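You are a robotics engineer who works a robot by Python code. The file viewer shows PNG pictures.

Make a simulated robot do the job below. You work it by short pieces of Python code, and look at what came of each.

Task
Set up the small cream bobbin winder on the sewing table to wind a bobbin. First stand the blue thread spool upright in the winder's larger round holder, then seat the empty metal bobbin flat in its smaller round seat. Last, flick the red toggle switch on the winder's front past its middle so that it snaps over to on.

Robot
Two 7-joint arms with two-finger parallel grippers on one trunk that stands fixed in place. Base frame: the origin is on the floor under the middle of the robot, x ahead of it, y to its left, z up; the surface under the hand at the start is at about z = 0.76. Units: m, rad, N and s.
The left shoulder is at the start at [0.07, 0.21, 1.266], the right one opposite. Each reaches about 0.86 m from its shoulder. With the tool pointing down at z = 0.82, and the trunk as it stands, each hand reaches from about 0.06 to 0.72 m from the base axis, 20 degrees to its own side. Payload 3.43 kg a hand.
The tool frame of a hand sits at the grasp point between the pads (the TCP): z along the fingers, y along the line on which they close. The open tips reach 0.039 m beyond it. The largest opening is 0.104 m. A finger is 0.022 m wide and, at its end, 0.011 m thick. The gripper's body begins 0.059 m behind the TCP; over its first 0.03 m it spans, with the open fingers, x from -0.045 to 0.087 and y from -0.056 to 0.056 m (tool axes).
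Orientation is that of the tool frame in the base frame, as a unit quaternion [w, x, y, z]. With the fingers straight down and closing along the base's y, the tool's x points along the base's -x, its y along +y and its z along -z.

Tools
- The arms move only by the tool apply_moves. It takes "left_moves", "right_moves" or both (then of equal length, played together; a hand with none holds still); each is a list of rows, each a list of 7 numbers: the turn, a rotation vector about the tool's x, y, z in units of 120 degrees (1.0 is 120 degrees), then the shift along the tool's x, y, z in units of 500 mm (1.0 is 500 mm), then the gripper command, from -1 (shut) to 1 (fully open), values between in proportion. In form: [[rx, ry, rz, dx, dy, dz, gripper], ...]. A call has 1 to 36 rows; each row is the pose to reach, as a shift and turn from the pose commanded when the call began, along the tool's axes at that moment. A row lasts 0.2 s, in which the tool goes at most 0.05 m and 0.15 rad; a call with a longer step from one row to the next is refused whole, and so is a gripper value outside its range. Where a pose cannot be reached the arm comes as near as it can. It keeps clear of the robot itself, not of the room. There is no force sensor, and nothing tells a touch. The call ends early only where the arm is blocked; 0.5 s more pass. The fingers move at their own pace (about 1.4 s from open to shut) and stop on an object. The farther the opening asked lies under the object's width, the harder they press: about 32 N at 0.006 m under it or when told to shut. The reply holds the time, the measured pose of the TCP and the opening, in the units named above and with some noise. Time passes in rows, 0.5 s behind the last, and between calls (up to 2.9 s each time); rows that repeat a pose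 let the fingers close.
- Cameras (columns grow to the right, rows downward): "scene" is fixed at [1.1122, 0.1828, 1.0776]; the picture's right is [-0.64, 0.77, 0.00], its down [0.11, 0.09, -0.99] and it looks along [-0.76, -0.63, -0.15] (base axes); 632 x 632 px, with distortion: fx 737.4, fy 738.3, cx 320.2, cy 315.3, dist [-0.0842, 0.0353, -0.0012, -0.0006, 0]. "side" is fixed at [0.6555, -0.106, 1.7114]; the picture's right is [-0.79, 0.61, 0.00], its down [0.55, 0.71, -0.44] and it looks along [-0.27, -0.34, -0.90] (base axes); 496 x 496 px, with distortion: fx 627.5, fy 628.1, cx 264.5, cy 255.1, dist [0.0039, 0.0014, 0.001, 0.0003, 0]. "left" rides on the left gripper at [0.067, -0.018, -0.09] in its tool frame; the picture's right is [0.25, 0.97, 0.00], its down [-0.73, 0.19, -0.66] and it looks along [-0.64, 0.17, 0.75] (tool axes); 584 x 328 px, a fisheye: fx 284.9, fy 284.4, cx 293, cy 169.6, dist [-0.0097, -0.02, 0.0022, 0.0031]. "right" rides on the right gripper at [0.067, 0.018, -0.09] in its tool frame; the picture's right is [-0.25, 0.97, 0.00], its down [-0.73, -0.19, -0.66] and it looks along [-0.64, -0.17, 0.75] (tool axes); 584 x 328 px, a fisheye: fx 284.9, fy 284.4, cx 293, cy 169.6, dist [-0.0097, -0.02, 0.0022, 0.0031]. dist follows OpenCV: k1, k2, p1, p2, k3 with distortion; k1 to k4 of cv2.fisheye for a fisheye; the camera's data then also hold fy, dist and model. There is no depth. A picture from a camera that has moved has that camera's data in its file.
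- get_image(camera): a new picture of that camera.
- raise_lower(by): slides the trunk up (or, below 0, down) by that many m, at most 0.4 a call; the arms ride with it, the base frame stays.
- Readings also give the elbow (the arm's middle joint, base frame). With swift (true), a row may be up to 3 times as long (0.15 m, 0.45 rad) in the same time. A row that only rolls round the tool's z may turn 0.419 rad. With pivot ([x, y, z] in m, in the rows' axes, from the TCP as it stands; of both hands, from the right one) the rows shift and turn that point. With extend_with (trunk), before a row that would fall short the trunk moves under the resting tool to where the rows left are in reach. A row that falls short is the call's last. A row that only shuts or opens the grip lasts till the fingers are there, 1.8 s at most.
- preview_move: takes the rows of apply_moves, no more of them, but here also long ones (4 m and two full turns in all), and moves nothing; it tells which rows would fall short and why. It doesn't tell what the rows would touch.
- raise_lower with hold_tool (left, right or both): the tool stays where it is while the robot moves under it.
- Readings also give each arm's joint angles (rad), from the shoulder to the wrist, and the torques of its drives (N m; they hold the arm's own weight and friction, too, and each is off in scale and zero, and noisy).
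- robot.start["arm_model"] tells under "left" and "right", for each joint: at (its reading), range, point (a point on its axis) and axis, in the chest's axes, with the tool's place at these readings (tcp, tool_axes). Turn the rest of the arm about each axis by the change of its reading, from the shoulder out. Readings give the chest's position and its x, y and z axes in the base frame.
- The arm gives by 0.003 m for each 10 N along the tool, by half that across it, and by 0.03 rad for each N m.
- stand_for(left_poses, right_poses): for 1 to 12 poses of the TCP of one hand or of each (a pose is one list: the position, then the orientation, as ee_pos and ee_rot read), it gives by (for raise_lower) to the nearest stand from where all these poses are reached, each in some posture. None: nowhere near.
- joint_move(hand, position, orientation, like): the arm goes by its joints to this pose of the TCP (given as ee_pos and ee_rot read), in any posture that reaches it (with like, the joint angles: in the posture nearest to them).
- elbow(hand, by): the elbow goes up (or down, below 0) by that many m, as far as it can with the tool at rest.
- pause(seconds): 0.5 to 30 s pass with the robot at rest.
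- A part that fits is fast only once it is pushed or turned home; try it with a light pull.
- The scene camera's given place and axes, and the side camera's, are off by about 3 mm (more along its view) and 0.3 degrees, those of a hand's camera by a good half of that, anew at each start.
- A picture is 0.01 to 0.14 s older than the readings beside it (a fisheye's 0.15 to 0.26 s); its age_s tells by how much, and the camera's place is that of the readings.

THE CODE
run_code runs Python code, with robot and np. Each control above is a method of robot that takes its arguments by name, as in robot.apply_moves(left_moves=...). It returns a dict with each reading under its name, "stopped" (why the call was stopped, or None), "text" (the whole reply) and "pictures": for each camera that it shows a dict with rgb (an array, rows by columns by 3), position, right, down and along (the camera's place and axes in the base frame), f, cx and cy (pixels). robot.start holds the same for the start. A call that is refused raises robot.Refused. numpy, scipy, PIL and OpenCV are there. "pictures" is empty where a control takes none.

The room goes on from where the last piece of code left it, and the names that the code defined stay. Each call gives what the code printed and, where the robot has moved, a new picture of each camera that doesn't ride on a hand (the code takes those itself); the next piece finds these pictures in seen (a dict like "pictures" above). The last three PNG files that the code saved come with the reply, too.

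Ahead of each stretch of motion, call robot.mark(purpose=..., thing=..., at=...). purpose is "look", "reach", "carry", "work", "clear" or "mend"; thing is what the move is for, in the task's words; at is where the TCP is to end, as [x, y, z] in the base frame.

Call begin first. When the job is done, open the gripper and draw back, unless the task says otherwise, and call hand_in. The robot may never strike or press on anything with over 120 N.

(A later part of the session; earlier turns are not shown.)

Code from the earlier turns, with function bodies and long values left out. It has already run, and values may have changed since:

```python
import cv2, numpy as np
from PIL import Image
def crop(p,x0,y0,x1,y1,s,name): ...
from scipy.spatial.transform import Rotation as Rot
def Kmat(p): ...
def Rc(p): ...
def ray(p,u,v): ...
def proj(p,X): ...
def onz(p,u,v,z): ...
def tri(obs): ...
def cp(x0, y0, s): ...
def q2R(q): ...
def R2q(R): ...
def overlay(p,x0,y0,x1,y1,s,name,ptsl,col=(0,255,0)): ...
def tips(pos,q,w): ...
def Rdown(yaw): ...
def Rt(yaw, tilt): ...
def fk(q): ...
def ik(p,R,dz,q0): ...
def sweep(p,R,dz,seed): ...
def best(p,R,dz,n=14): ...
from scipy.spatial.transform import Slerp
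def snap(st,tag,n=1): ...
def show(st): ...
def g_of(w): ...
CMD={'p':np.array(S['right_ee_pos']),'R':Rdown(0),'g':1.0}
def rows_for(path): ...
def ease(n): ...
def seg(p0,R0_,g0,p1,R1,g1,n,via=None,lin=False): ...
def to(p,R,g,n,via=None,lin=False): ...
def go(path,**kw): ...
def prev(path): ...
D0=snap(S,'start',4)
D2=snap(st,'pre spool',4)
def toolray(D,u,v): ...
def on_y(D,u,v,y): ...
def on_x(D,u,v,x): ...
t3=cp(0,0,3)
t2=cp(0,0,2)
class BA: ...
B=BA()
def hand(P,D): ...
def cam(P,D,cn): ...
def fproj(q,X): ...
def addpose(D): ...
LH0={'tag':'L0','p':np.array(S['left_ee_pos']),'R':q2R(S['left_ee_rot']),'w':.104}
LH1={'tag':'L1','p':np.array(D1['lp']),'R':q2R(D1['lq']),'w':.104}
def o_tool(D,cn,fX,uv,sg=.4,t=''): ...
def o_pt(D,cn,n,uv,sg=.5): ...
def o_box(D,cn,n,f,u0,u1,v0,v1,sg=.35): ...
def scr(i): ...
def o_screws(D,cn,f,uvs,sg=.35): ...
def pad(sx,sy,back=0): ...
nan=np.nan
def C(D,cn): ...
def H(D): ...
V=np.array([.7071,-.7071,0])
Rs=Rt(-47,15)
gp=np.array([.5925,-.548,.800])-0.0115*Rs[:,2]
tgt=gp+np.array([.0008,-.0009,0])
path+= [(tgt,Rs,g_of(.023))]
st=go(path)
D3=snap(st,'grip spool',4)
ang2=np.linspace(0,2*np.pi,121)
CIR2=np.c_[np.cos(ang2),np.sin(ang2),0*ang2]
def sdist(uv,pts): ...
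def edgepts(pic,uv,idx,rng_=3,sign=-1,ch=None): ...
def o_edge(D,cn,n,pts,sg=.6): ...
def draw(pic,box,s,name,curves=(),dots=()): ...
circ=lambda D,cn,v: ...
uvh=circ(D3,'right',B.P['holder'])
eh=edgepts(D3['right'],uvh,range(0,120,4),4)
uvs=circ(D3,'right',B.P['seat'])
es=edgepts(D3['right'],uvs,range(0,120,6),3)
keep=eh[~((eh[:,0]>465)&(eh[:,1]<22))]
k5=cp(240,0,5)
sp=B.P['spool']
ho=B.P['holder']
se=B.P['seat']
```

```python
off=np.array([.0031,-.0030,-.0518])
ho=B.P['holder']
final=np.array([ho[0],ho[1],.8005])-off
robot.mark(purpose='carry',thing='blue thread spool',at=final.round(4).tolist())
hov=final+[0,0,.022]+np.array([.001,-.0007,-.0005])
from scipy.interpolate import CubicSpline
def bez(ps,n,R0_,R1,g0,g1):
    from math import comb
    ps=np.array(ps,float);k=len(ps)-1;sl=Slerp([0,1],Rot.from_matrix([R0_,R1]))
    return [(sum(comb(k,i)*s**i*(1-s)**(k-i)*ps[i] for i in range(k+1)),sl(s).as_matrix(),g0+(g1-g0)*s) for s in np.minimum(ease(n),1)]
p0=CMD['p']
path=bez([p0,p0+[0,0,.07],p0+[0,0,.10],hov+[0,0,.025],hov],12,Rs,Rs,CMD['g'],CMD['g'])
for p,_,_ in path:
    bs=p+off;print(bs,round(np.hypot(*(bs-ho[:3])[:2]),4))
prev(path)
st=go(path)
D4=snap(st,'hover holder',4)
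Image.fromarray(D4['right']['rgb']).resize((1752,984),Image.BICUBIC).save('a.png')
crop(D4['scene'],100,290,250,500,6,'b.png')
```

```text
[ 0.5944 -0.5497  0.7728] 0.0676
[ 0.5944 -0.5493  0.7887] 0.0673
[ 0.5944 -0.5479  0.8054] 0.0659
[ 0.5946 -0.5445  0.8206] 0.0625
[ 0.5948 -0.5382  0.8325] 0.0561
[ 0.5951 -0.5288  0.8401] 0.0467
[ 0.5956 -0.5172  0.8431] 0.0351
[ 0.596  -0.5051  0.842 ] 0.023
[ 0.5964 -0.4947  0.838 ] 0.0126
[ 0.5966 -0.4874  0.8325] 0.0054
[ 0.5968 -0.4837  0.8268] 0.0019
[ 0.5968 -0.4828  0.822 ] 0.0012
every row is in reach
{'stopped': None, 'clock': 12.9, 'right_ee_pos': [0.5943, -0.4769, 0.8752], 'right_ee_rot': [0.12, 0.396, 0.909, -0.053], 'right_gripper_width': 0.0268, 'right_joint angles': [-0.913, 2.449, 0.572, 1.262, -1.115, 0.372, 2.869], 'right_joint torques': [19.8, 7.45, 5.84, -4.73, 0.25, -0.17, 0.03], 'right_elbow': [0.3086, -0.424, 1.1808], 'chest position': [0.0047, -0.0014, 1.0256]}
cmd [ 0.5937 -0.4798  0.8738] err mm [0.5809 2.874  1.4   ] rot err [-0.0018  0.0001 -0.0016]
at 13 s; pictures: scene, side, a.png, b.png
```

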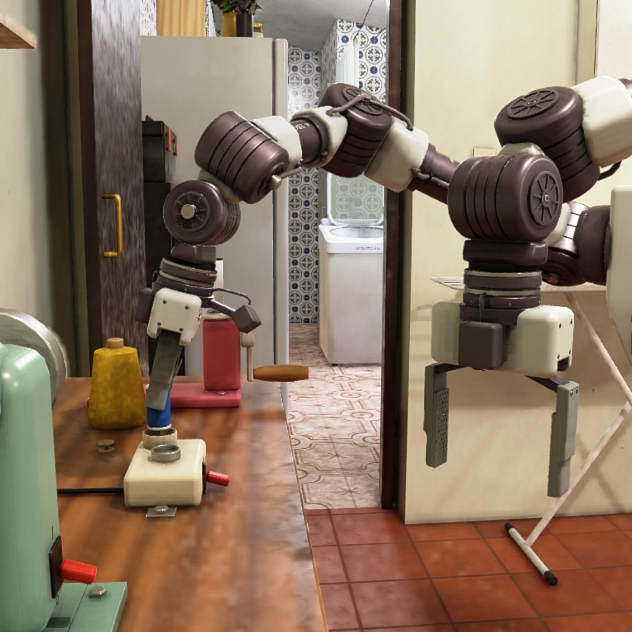

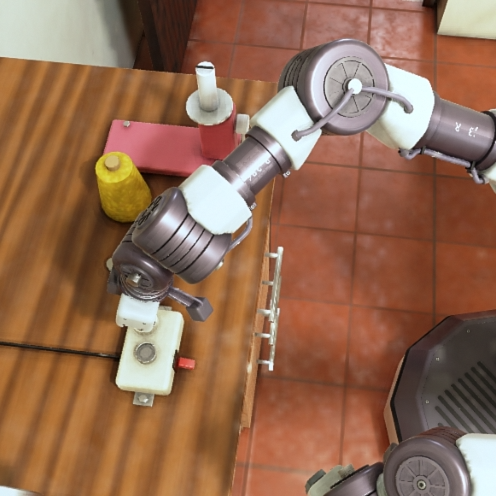

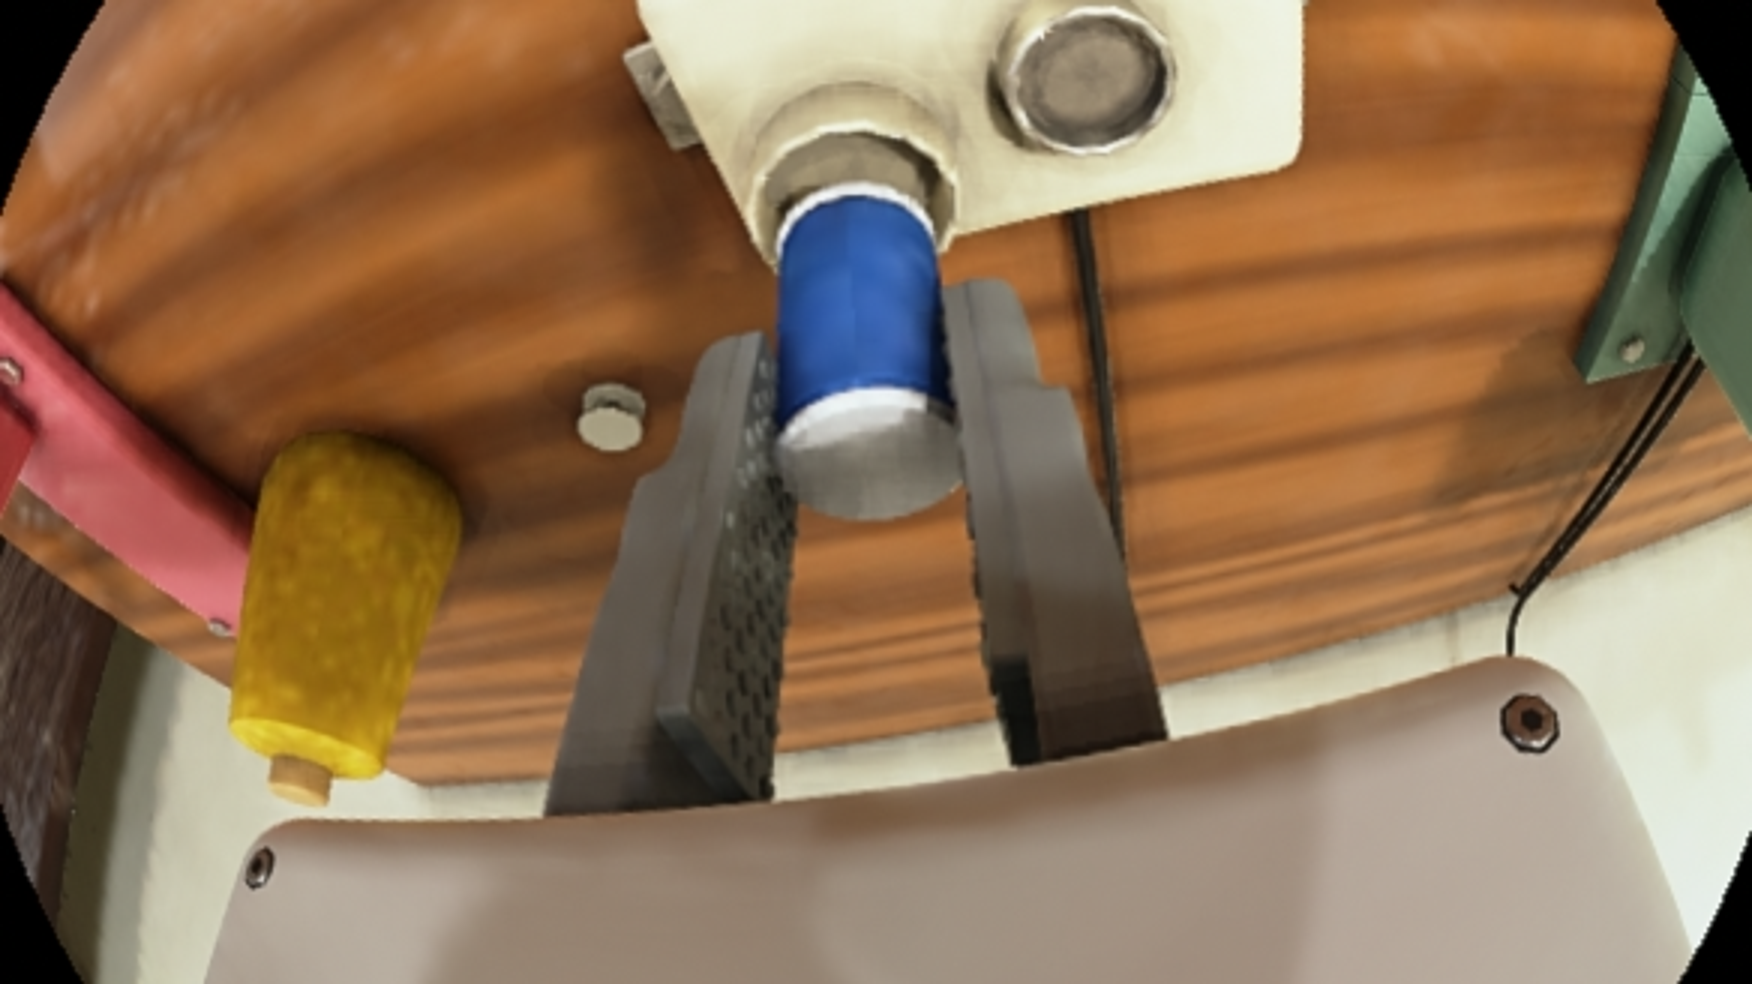

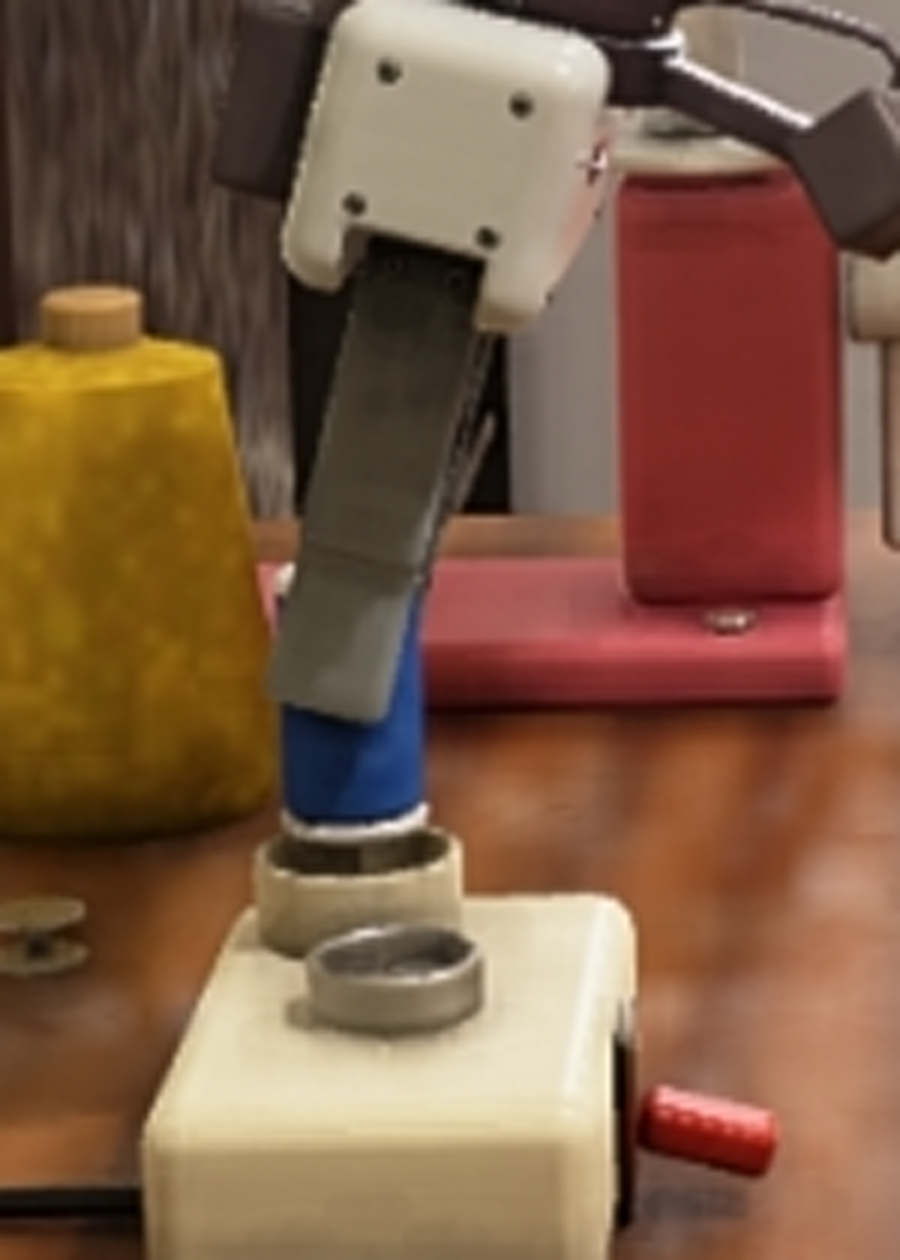

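```python
addpose(D4)
o_screws(D4,'scene',cp(100,290,6),[(388,71),(521,104),(354,204),(487,237)])
o_box(D4,'right','bob',t3,577,644,402,452,.5);o_box(D4,'right','seat',t3,1009,1176,3,155,.6);o_box(D4,'right','holder',t3,750,958,121,nan,.6)
o_pt(D4,'right','cone',t3(297,794),1);o_pt(D4,'right','pk1',t3(8,371),1)
B.solve()
p4,R4=H(D4);print('hand',p4,D4['p'])
base=p4+off;ho=B.P['holder'];se=B.P['seat'];print('base-holder',base-ho[:3])
draw(D4['right'],(230,0,410,185),7,'a.png',[circ(D4,'right',v) for v in (ho,np.r_[base,.014],se,se-[0,0,0,.002],se-[0,0,.009,.002])])
draw(D4['scene'],(125,390,200,475),12,'b.png',[circ(D4,'scene',v) for v in (ho,np.r_[base,.014],se)])
```

```text
res pre spool scene tool p [-1.61 -0.92]
res start side seat [ 0.57  0.18  0.07 -1.04]
res start right seat [-1.36  1.17  0.04  0.77]
res grip spool right tool p [ 3.78 -0.36]
res hover holder right bob [-0.3  -0.56  1.91 -0.01]
res hover holder right seat [-0.2   1.7   0.37  0.44]
res hover holder right holder [-2.07  0.74  0.93]
scene [ 0.0011 -0.0013 -0.0048 -0.0062  0.0016 -0.0041] sd mm [0.9 0.9 0.7 1.1 1.1 0.9]
side [ 0.0026 -0.0027  0.0096  0.0025 -0.0047  0.0017] sd mm [1.2 1.4 1.4 1.6 1.5 1.5]
right [ 0.0004 -0.0013  0.0039 -0.0014  0.0021  0.0024] sd mm [0.2 0.4 0.5 1.3 1.3 1.4]
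bloom [0.0005] sd mm [0.1]
screw [ 0.012   0.0556 -0.1016 -0.0771] sd mm [0.1 0.3 0.5 0.5]
fing [0.0101 0.0389 0.3621] sd mm [0.1 0.5 7.6]
padlen [0.0681] sd mm [0.3]
spool [ 0.5929 -0.5483  0.8079  0.0138] sd mm [0.3 0.4 0.6 0.2]
bob [ 0.5806 -0.6152  0.7688  0.0103] sd mm [0.3 0.5 0.7 0.2]
holder [ 0.596  -0.482   0.8149  0.0192] sd mm [0.3 0.3 0.6 0.1]
seat [ 0.6212 -0.4394  0.8099  0.0153] sd mm [0.4 0.4 0.6 0.2]
pk1 [ 0.3398 -0.6517  0.7815] sd mm [0.6 0.8 0.9]
ws [ 0.6621 -0.3985  0.7657] sd mm [0.7 0.8 0.9]
cone [ 0.4956 -0.707   0.8813] sd mm [0.6 1.2 0.9]
pk3 [ 0.4128 -0.8326  0.7817] sd mm [0.7 1.7 1.5]
hand [ 0.5936 -0.479   0.8744] [ 0.5943 -0.4769  0.8752]
base-holder [0.0007 0.     0.0076]
at 13 s; pictures: a.png, b.png
```

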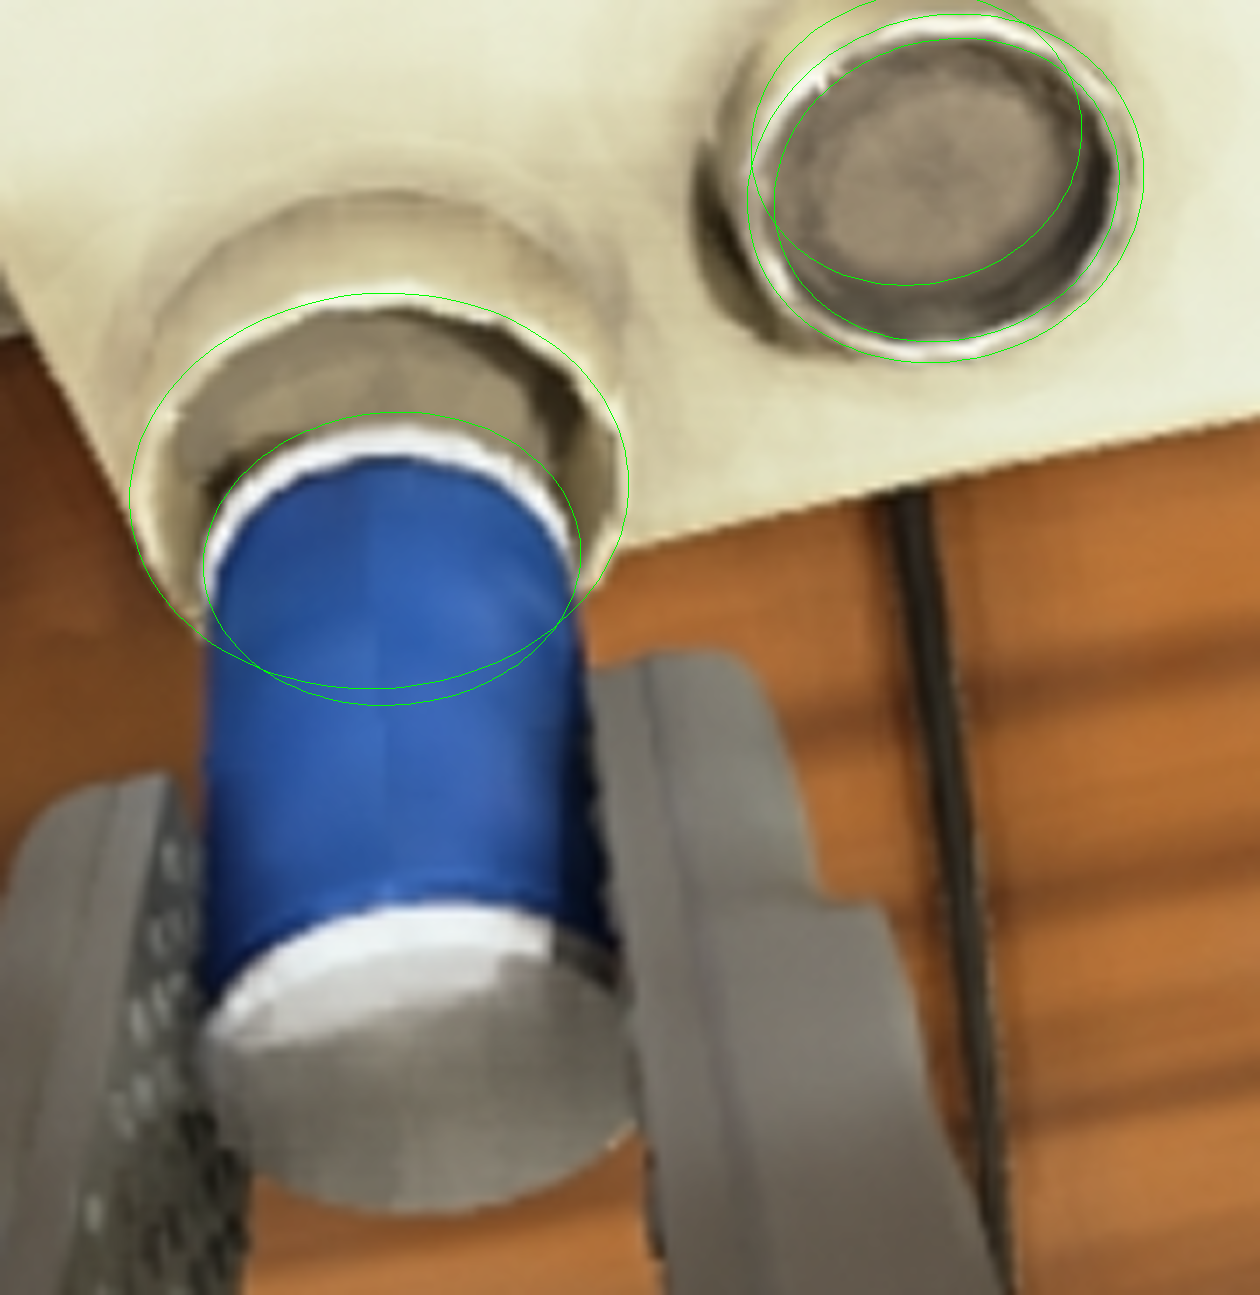

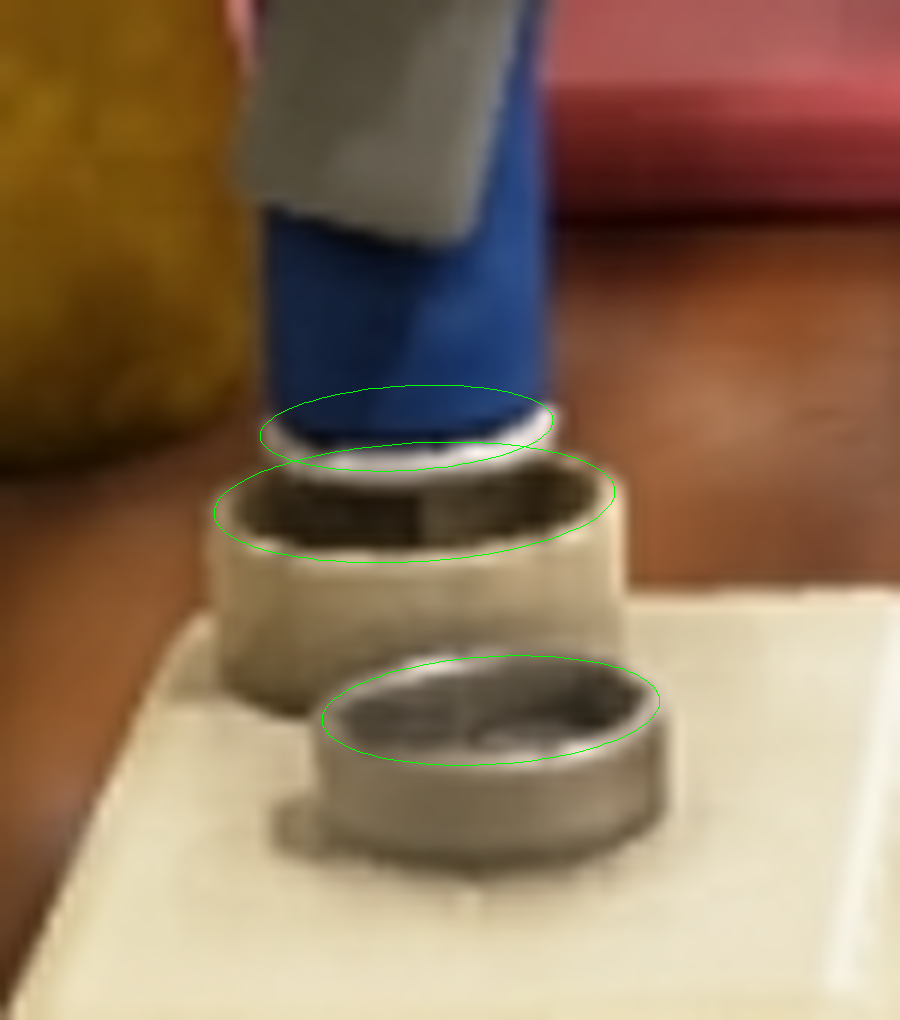

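```python
tgt=CMD['p']+np.array([-.0009,.0002,-.0217])
robot.mark(purpose='carry',thing='blue thread spool',at=tgt.round(4).tolist())
path=to(tgt,Rs,CMD['g'],6)
st=go(path)
D5=snap(st,'spool down',4)
p5,R5=H(D5);print(p5,p5+off-B.P['holder'][:3])
Image.fromarray(D5['right']['rgb']).resize((1752,984),Image.BICUBIC).save('a.png')
draw(D5['scene'],(125,390,240,500),10,'b.png',[])
```

```text
{'stopped': None, 'clock': 14.4, 'right_ee_pos': [0.5918, -0.4791, 0.8522], 'right_ee_rot': [0.12, 0.396, 0.909, -0.052], 'right_gripper_width': 0.0268, 'right_joint angles': [-0.948, 2.429, 0.579, 1.288, -1.084, 0.333, 2.892], 'right_joint torques': [18.83, 7.85, 5.7, -4.89, 0.26, -0.07, 0.08], 'right_elbow': [0.3124, -0.4295, 1.1675], 'chest position': [0.0046, -0.0013, 1.0256]}
cmd [ 0.5928 -0.4796  0.8521] err mm [-1.0191  0.474   0.1   ] rot err [-0.     -0.0007 -0.0013]
[ 0.5921 -0.4784  0.8519] [-0.0008  0.0005 -0.0149]
at 14 s; pictures: scene, side, a.png, b.png
```

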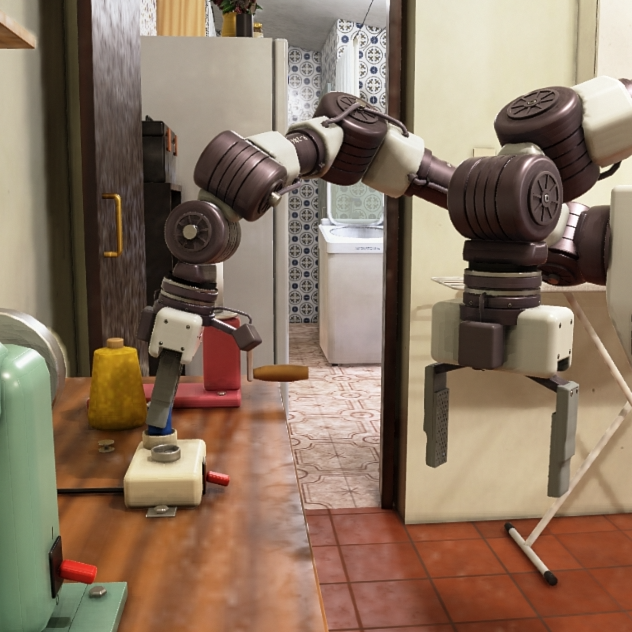

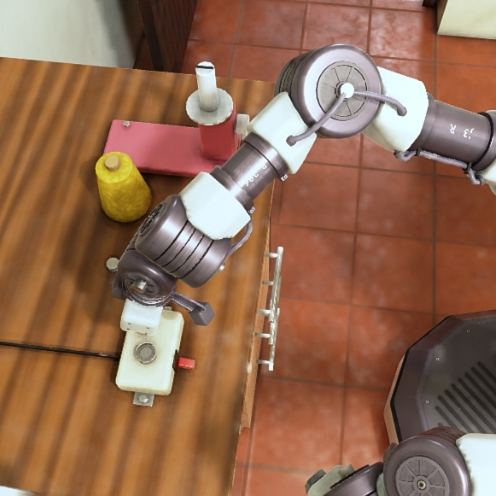

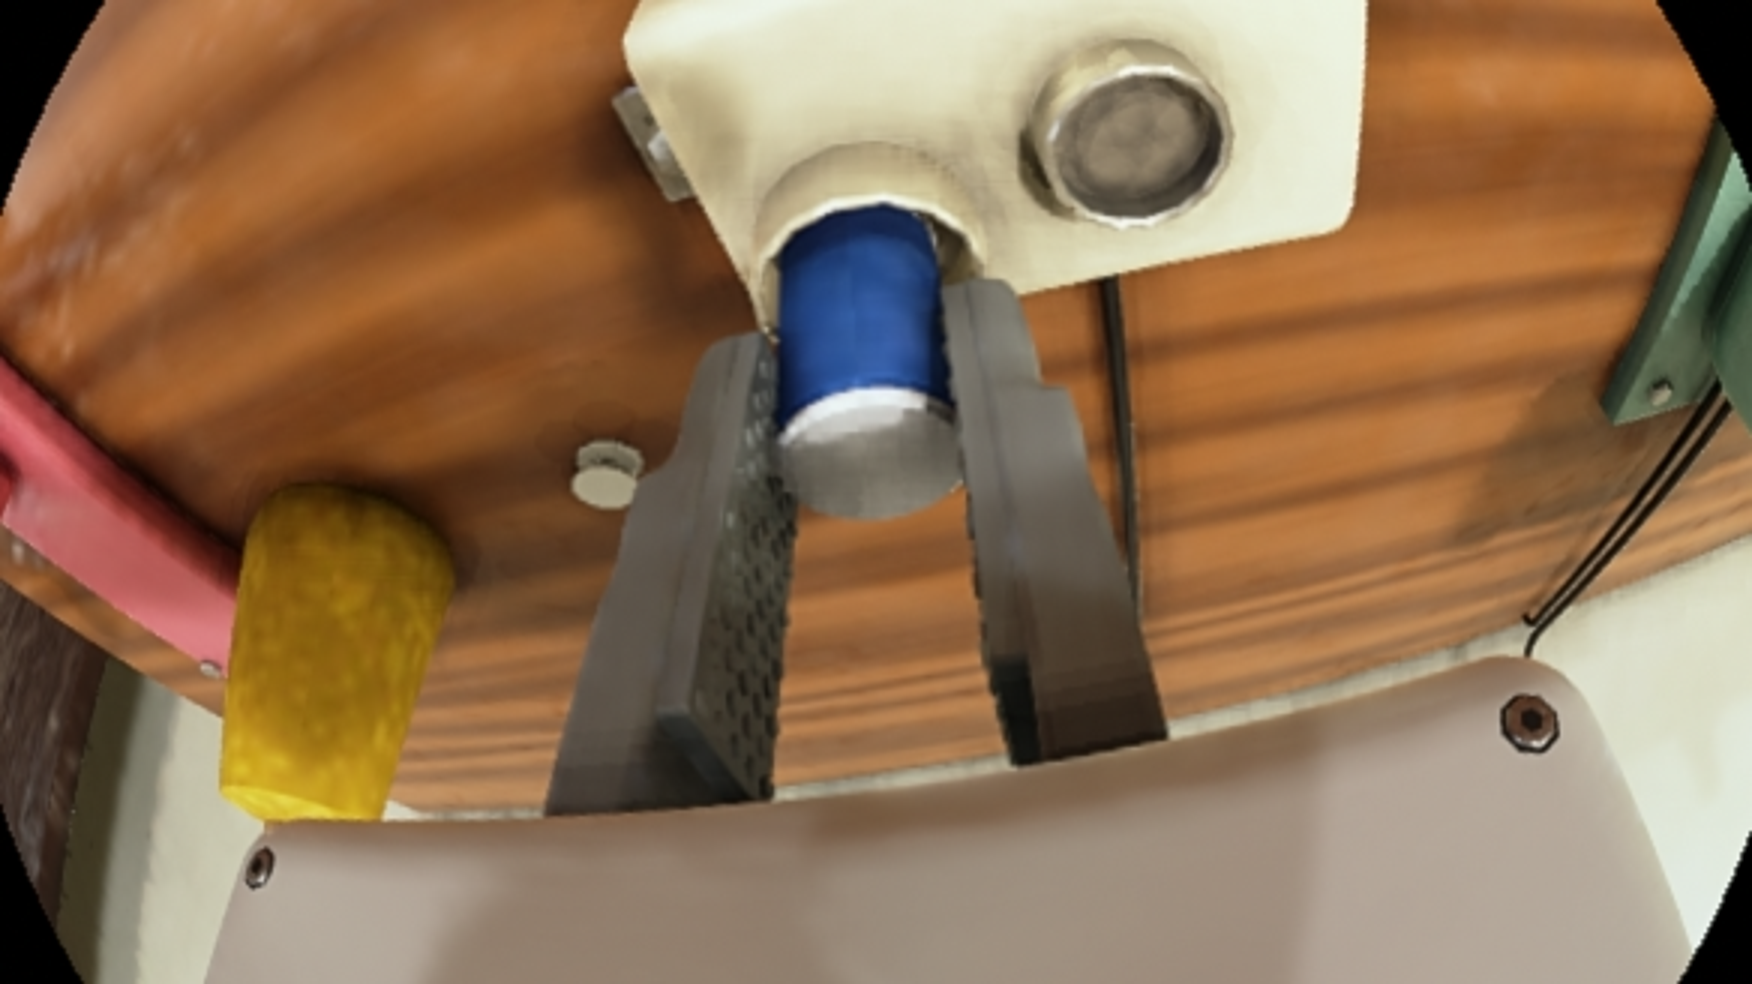

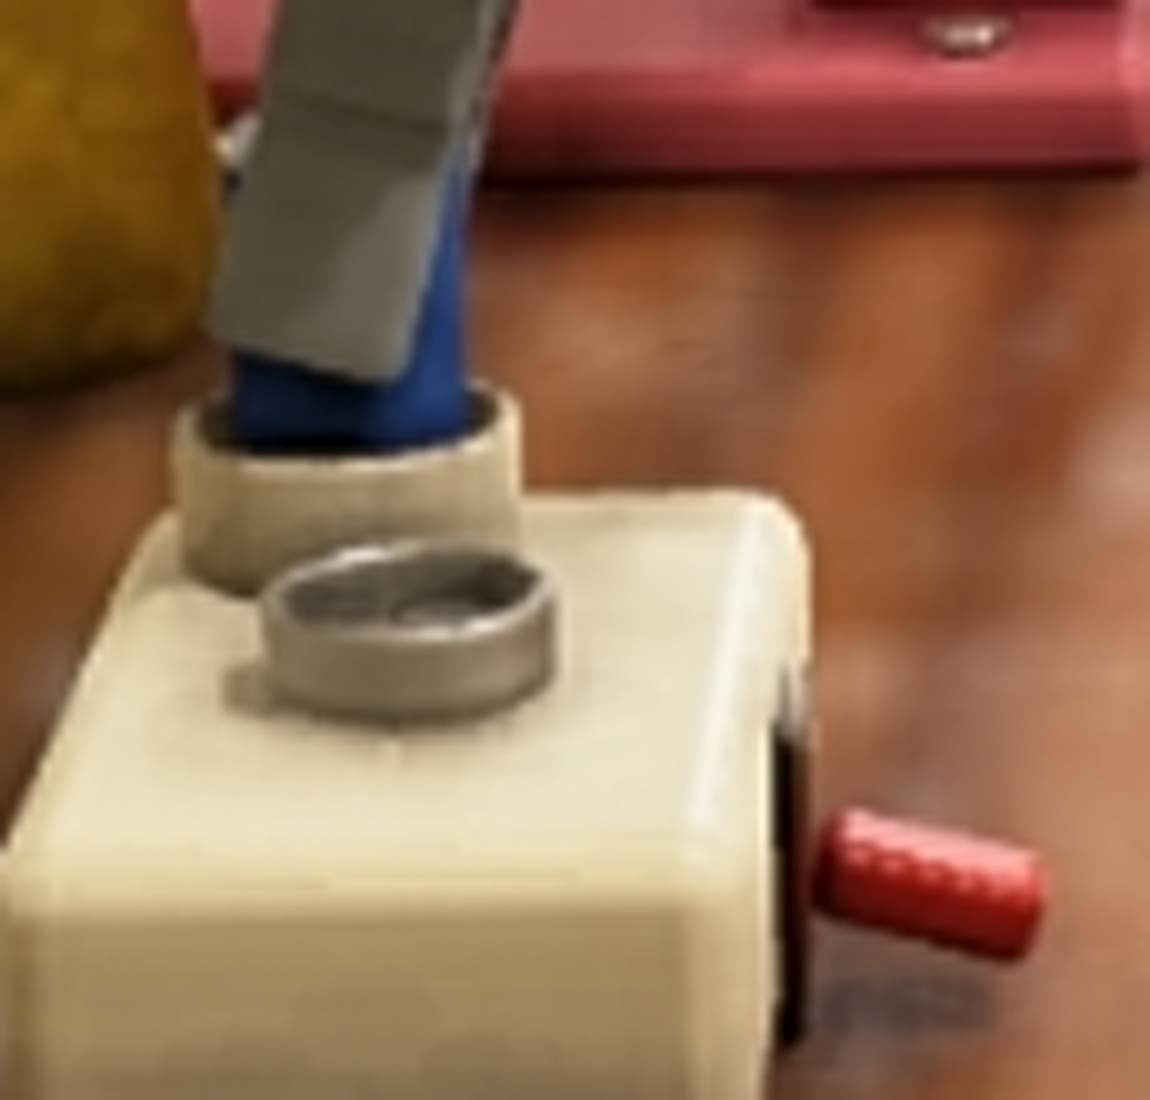

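```python
tipz=lambda w:0.039-0.362*(0.104-w)/2
Rb=Rt(-42,12);bb=B.P['bob']
def bob_tcp(bb,depth=.0035,R=Rb): return np.array([bb[0],bb[1],bb[2]-depth])-R@np.array([.004,0,tipz(.020)])
gb=bob_tcp(bb);preb=gb+[0,0,.024]-0.003*V;print(gb)
p0=CMD['p'];up=p0+[0,0,.036]-.004*V
rel=[(p0,Rs,g_of(.031)),(p0,Rs,g_of(.039))]+seg(p0,Rs,g_of(.039),up,Rs,g_of(.039),3,lin=True)
over=bez([up,up+[0,0,.03],[preb[0]+.003,preb[1]+.03,up[2]+.02],preb+[0,0,.05],preb],11,Rs,Rb,g_of(.039),g_of(.034))
def fingerpts(p,R,g):
    w=(g+1)*.052
    return np.array([p+R@np.array([x,s*(w/2+y),tipz(w)-z]) for s in(-1,1) for x in(-.011,0,.011) for y in(0,.011) for z in(0,.012,.025,.04)])
def cyl_clear(pts,c,r,ztop):
    d=np.hypot(*(pts[:,:2]-c[:2]).T)-r;h=pts[:,2]-ztop
    return np.where((d>0)&(h>0),np.hypot(d,h),np.maximum(d,h)).min()
for p,R,g in rel+over: print(p,round(cyl_clear(fingerpts(p,R,g),B.P['holder'],.014,.848),4),round(fingerpts(p,R,g)[:,2].min(),4))
prev(rel+over+[(gb,Rb,g_of(.034))])
```

```text
[ 0.5798 -0.6145  0.7894]
[ 0.5928 -0.4796  0.8521] 0.0008 0.8243
[ 0.5928 -0.4796  0.8521] 0.0048 0.8229
[ 0.5919 -0.4786  0.8641] 0.0048 0.8349
[ 0.5909 -0.4777  0.8761] 0.005 0.8469
[ 0.59   -0.4767  0.8881] 0.0135 0.8589
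[ 0.5898 -0.4786  0.894 ] 0.018 0.8649
[ 0.5892 -0.486   0.8997] 0.0227 0.8707
[ 0.5879 -0.5007  0.9032] 0.0263 0.8743
[ 0.586  -0.522   0.9027] 0.0262 0.8738
[ 0.5838 -0.5466  0.897 ] 0.0338 0.8683
[ 0.5816 -0.5702  0.8863] 0.0512 0.8577
[ 0.5799 -0.5892  0.8717] 0.0676 0.8432
[ 0.5787 -0.602   0.8551] 0.0782 0.8268
[ 0.578  -0.609   0.8387] 0.0834 0.8105
[ 0.5777 -0.6118  0.8244] 0.0863 0.7963
[ 0.5777 -0.6124  0.8134] 0.087 0.7853
every row is in reach
at 14 s; pictures: scene, side
```

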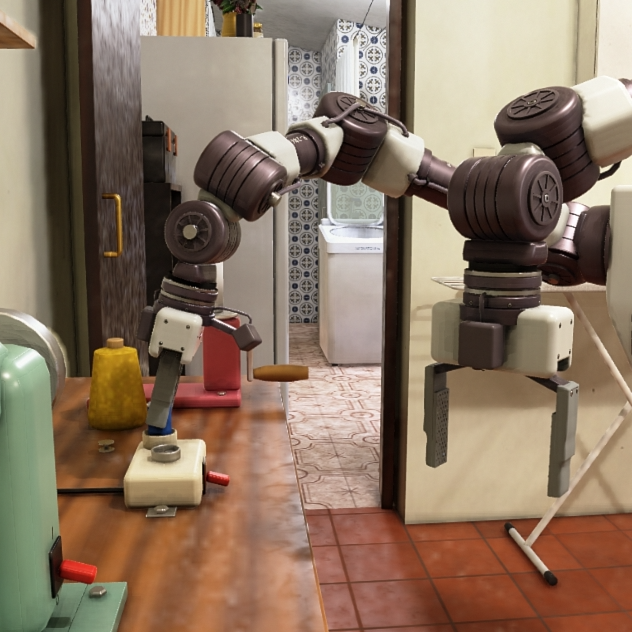

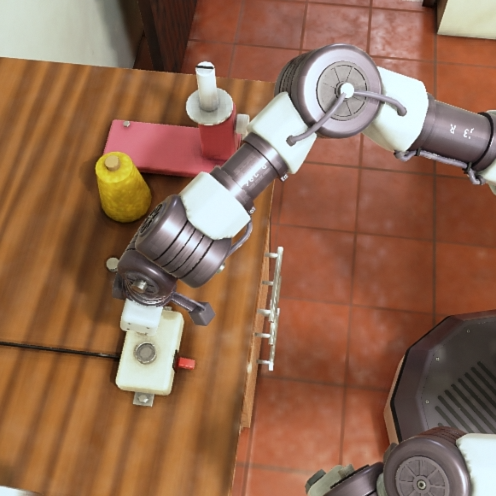

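```python
robot.mark(purpose='clear',thing='blue thread spool',at=up.round(4).tolist())
st=go(rel)
D6=snap(st,'released',4)
robot.mark(purpose='reach',thing='empty metal bobbin',at=gb.round(4).tolist())
st=go(over)
D7=snap(st,'hover bob',4)
Image.fromarray(D6['right']['rgb']).resize((1168,656),Image.BICUBIC).save('c.png')
bb=B.P['bob']
draw(D7['right'],(200,0,460,185),6,'a.png',[circ(D7,'right',bb),circ(D7,'right',bb-[0,0,.0095,0])])
draw(D7['scene'],(70,330,210,480),8,'b.png',[])
```

```text
{'stopped': None, 'clock': 16.3, 'right_ee_pos': [0.5885, -0.4763, 0.8873], 'right_ee_rot': [0.118, 0.395, 0.91, -0.051], 'right_gripper_width': 0.0392, 'right_joint angles': [-0.895, 2.435, 0.613, 1.272, -1.171, 0.361, 2.85], 'right_joint torques': [18.5, 8.02, 5.54, -4.83, 0.21, -0.08, 0.04], 'right_elbow': [0.3042, -0.4287, 1.1851], 'chest position': [0.0033, -0.002, 1.0277]}
cmd [ 0.59   -0.4767  0.8881] err mm [-1.4907  0.4456 -0.8   ] rot err [0.0032 0.0025 0.0013]
{'stopped': None, 'clock': 19.2, 'right_ee_pos': [0.5785, -0.6106, 0.8158], 'right_ee_rot': [0.099, 0.357, 0.928, -0.037], 'right_gripper_width': 0.034, 'right_joint angles': [-1.145, 2.372, 0.44, 0.792, -0.953, 0.623, 2.452], 'right_joint torques': [19.03, 7.5, 3.37, -5.9, 0.42, 0.03, -0.01], 'right_elbow': [0.324, -0.4464, 1.1112], 'chest position': [0.0034, -0.0024, 1.0277]}
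cmd [ 0.5777 -0.6124  0.8134] err mm [0.8093 1.8185 2.4356] rot err [-0.0001 -0.0031 -0.0012]
at 19 s; pictures: scene, side, c.png, a.png, b.png
```

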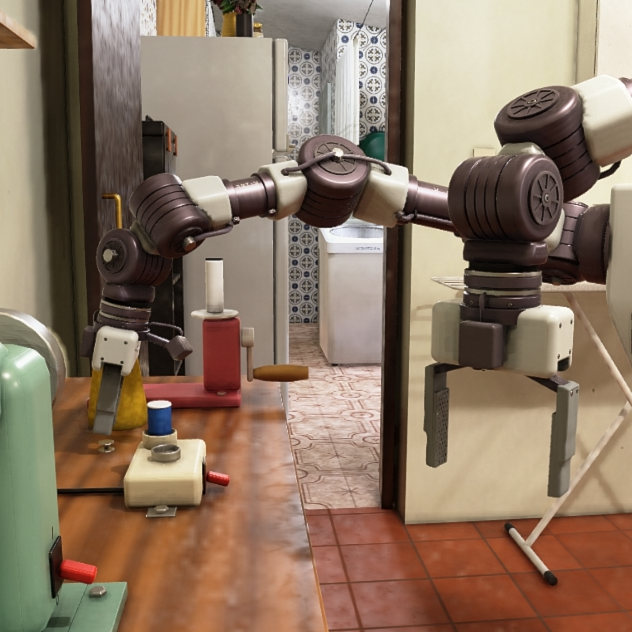

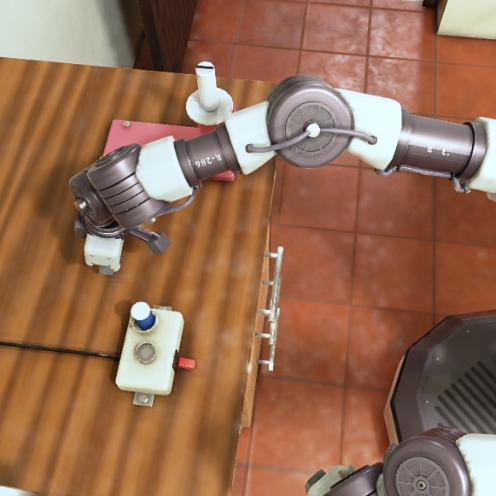

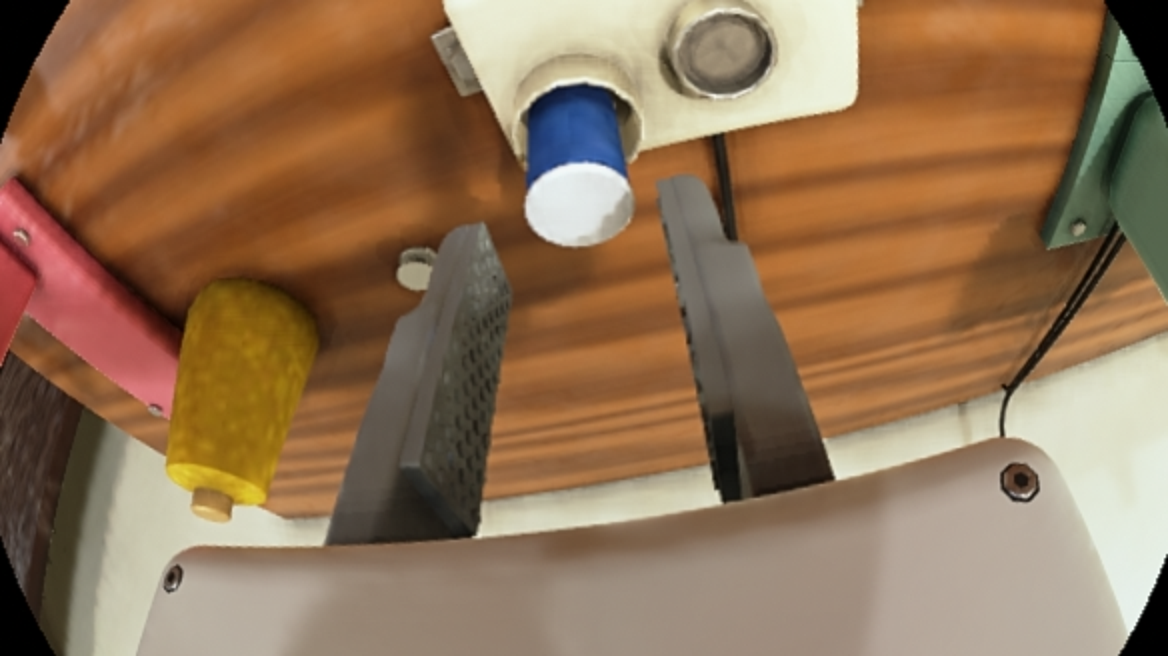

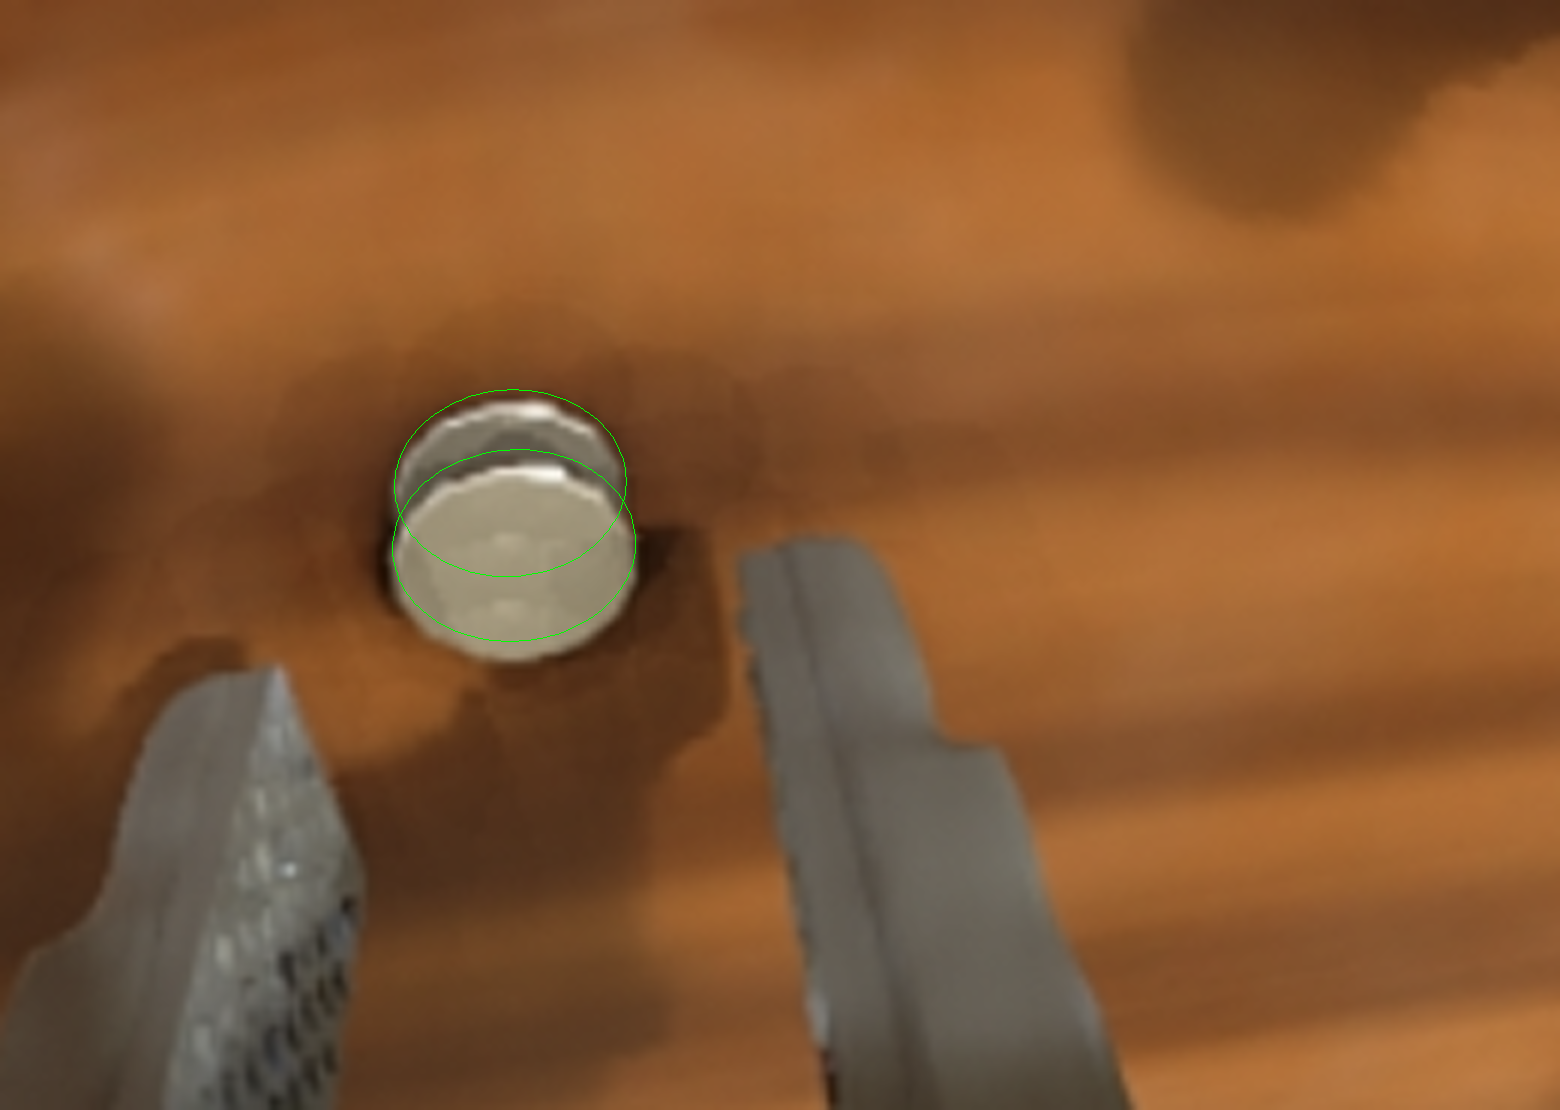

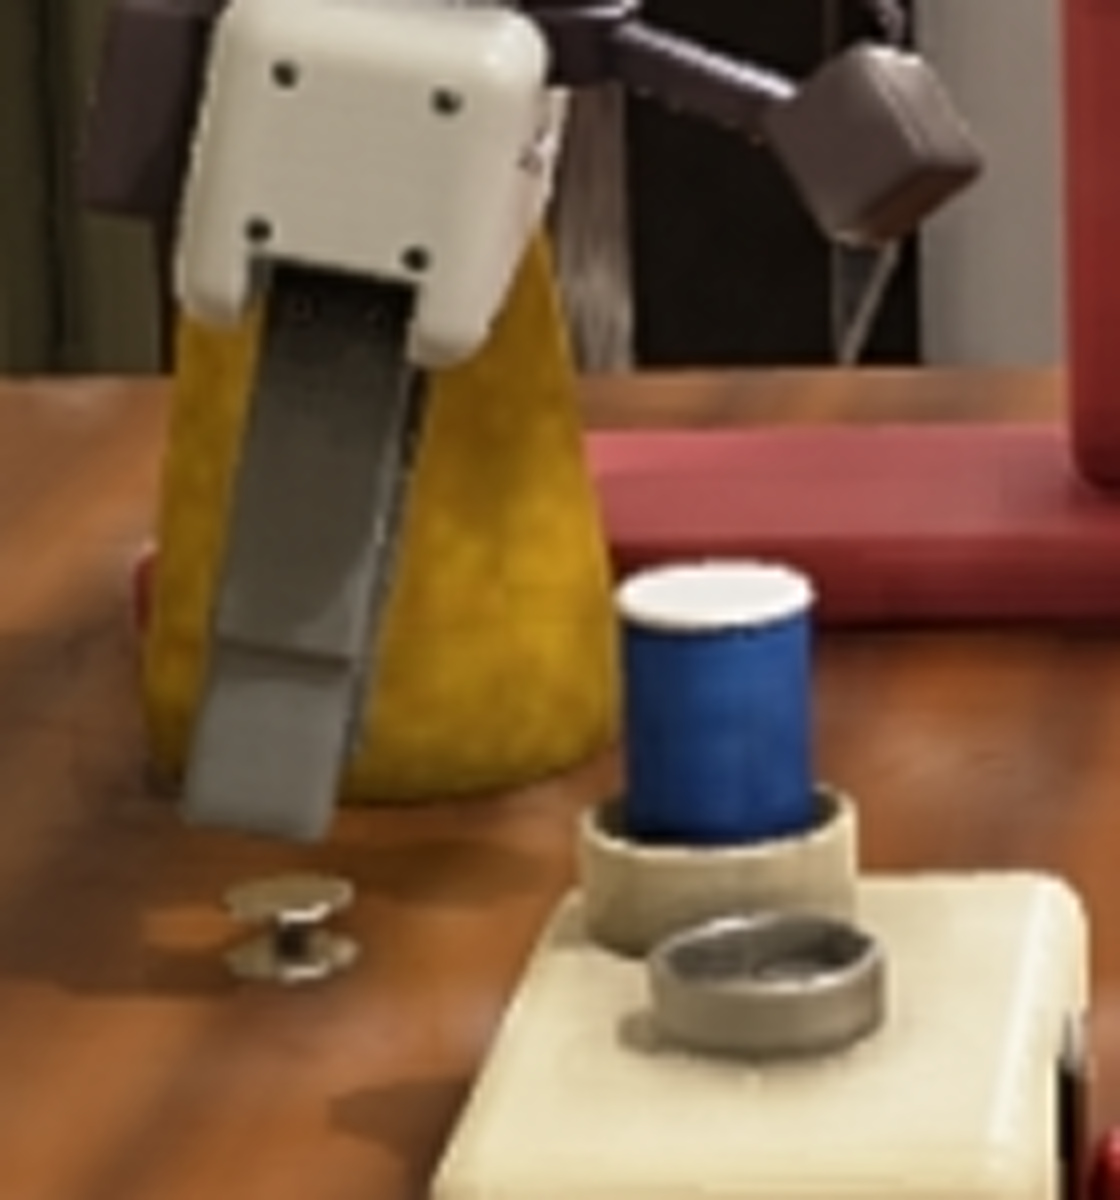

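```python
def addpose(D): B.par('pose'+D['tag'],np.zeros(6),[.0007]*3+[.001]*3)
for D in (D0,D2,D3,D4,D5,D6,D7,LH0,LH1): addpose(D)
def darkblob(pic,uv,r=3):
    g=pic['rgb'].astype(float).mean(2);u,v=uv
    for it in range(3):
        x0,y0=int(round(u)),int(round(v));w=g[y0-r:y0+r+1,x0-r:x0+r+1];yy,xx=np.mgrid[y0-r:y0+r+1,x0-r:x0+r+1]
        m=np.maximum(np.percentile(w,60)-w-8,0)*(np.hypot(xx-u,yy-v)<2.8);u,v=(m*xx).sum()/m.sum(),(m*yy).sum()/m.sum()
    return u,v
def auto_screws(D):
    p,R=H(D)
    for i in range(4):
        uv=fproj(C(D,'scene'),p+R@np.array(scr(i)(B.P,D)))[0];o=darkblob(D['scene'],uv);print(D['tag'],i,np.round(np.array(o)-uv,2));o_tool(D,'scene',scr(i),o,.35,f'screw{i}')
auto_screws(D5);auto_screws(D6)
o_screws(D7,'scene',cp(70,330,8),[(284,73),(446,101),(257,231),(416,258)])
k6=cp(200,0,6)
o_box(D7,'right','bob',k6,390,638,469,662,.5)
o_tool(D7,'right',pad(1,-1),k6(280,664),.8,'p');o_tool(D7,'right',pad(-1,-1),k6(365,868),.8,'p');o_tool(D7,'right',pad(1,1),k6(738,553),.8,'p')
o_box(D5,'right','seat',t3,1048,1234,64,228,.6);o_box(D5,'right','bob',t3,570,nan,nan,510,.6)
o_box(D6,'right','seat',t2,nan,777,7,99,.6);o_box(D6,'right','bob',t2,396,nan,nan,292,.6)
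B.par('spool2',[.595,-.482,.848,.014]);k8=cp(70,330,8)
o_box(D6,'right','spool2',t2,524,634,163,247,.6);o_box(D7,'scene','spool2',k8,614,815,560,625)
B.solve()
p7,R7=H(D7);print('hand',p7,'cmd',CMD['p'])
bb=B.P['bob']
def tipcurves(D,cn,w=None):
    p,R=H(D);w=w or D['w'];tz=B.P['fing'][1]-B.P['fing'][2]*(.104-w)/2
    return [fproj(C(D,cn),np.array([p+R@np.array([x,s*(w/2+y),tz]) for x,y in [(-.0105,0),(.0105,0),(.0105,.008),(-.0105,.008),(-.0105,0)]])) for s in(-1,1)]
draw(D7['right'],(230,50,370,160),9,'a.png',[circ(D7,'right',bb),circ(D7,'right',bb-[0,0,.0095,0])]+tipcurves(D7,'right'))
draw(D7['scene'],(85,410,130,460),20,'b.png',[circ(D7,'scene',bb),circ(D7,'scene',bb-[0,0,.0095,0])]+tipcurves(D7,'scene'))
```

```text
spool down 0 [-0.14 -0.66]
spool down 1 [-0.22 -0.6 ]
spool down 2 [-0.22 -0.19]
spool down 3 [-0.38 -0.63]
released 0 [ 0.27 -1.  ]
released 1 [ 0.08 -1.05]
released 2 [ 0.1  -0.83]
released 3 [ 0.09 -0.98]
res pre spool scene tool p [-1.74 -0.81]
res start side seat [ 0.61  0.17  0.07 -1.09]
res start right seat [-1.37  1.15  0.02  0.77]
res grip spool right tool p [ 3.75 -0.45]
res hover holder right bob [-0.22 -0.49  2.    0.12]
res hover holder right seat [0.12 1.59 0.43 0.11]
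res hover holder right holder [-1.83  0.78  0.74]
res hover bob right tool p [-1.62  0.85]
scene [ 0.0006 -0.0016 -0.0042 -0.0065  0.0021 -0.0041] sd mm [1.2 1.2 1.1 1.4 1.5 1.1]
side [ 0.0028 -0.0026  0.01    0.0026 -0.005   0.0017] sd mm [1.3 1.5 1.7 1.7 1.5 1.7]
right [ 0.0004 -0.0014  0.004  -0.0018  0.0022  0.0022] sd mm [0.2 0.4 0.5 1.5 1.5 1.4]
bloom [0.0006] sd mm [0.1]
screw [ 0.012   0.0556 -0.1017 -0.0772] sd mm [0.1 0.3 0.6 0.5]
fing [0.0101 0.0388 0.3611] sd mm [0.1 0.5 7.2]
padlen [0.068] sd mm [0.3]
spool [ 0.5929 -0.5483  0.808   0.0137] sd mm [0.4 0.5 0.7 0.2]
bob [ 0.5807 -0.6153  0.7691  0.0102] sd mm [0.4 0.5 0.7 0.1]
holder [ 0.596  -0.4819  0.815   0.0191] sd mm [0.4 0.4 0.6 0.1]
seat [ 0.6212 -0.4395  0.8099  0.0152] sd mm [0.4 0.4 0.6 0.1]
pk1 [ 0.34   -0.6516  0.7816] sd mm [0.7 0.9 1. ]
ws [ 0.6621 -0.3986  0.7658] sd mm [0.7 0.9 0.9]
cone [ 0.4957 -0.7067  0.8814] sd mm [0.7 1.2 1. ]
pk3 [ 0.413  -0.8325  0.7818] sd mm [0.8 1.8 1.6]
spool2 [ 0.5947 -0.4821  0.848   0.0137] sd mm [0.4 0.5 0.7 0.2]
hand [ 0.5778 -0.6114  0.8141] cmd [ 0.5777 -0.6124  0.8134]
at 19 s; pictures: a.png, b.png
```

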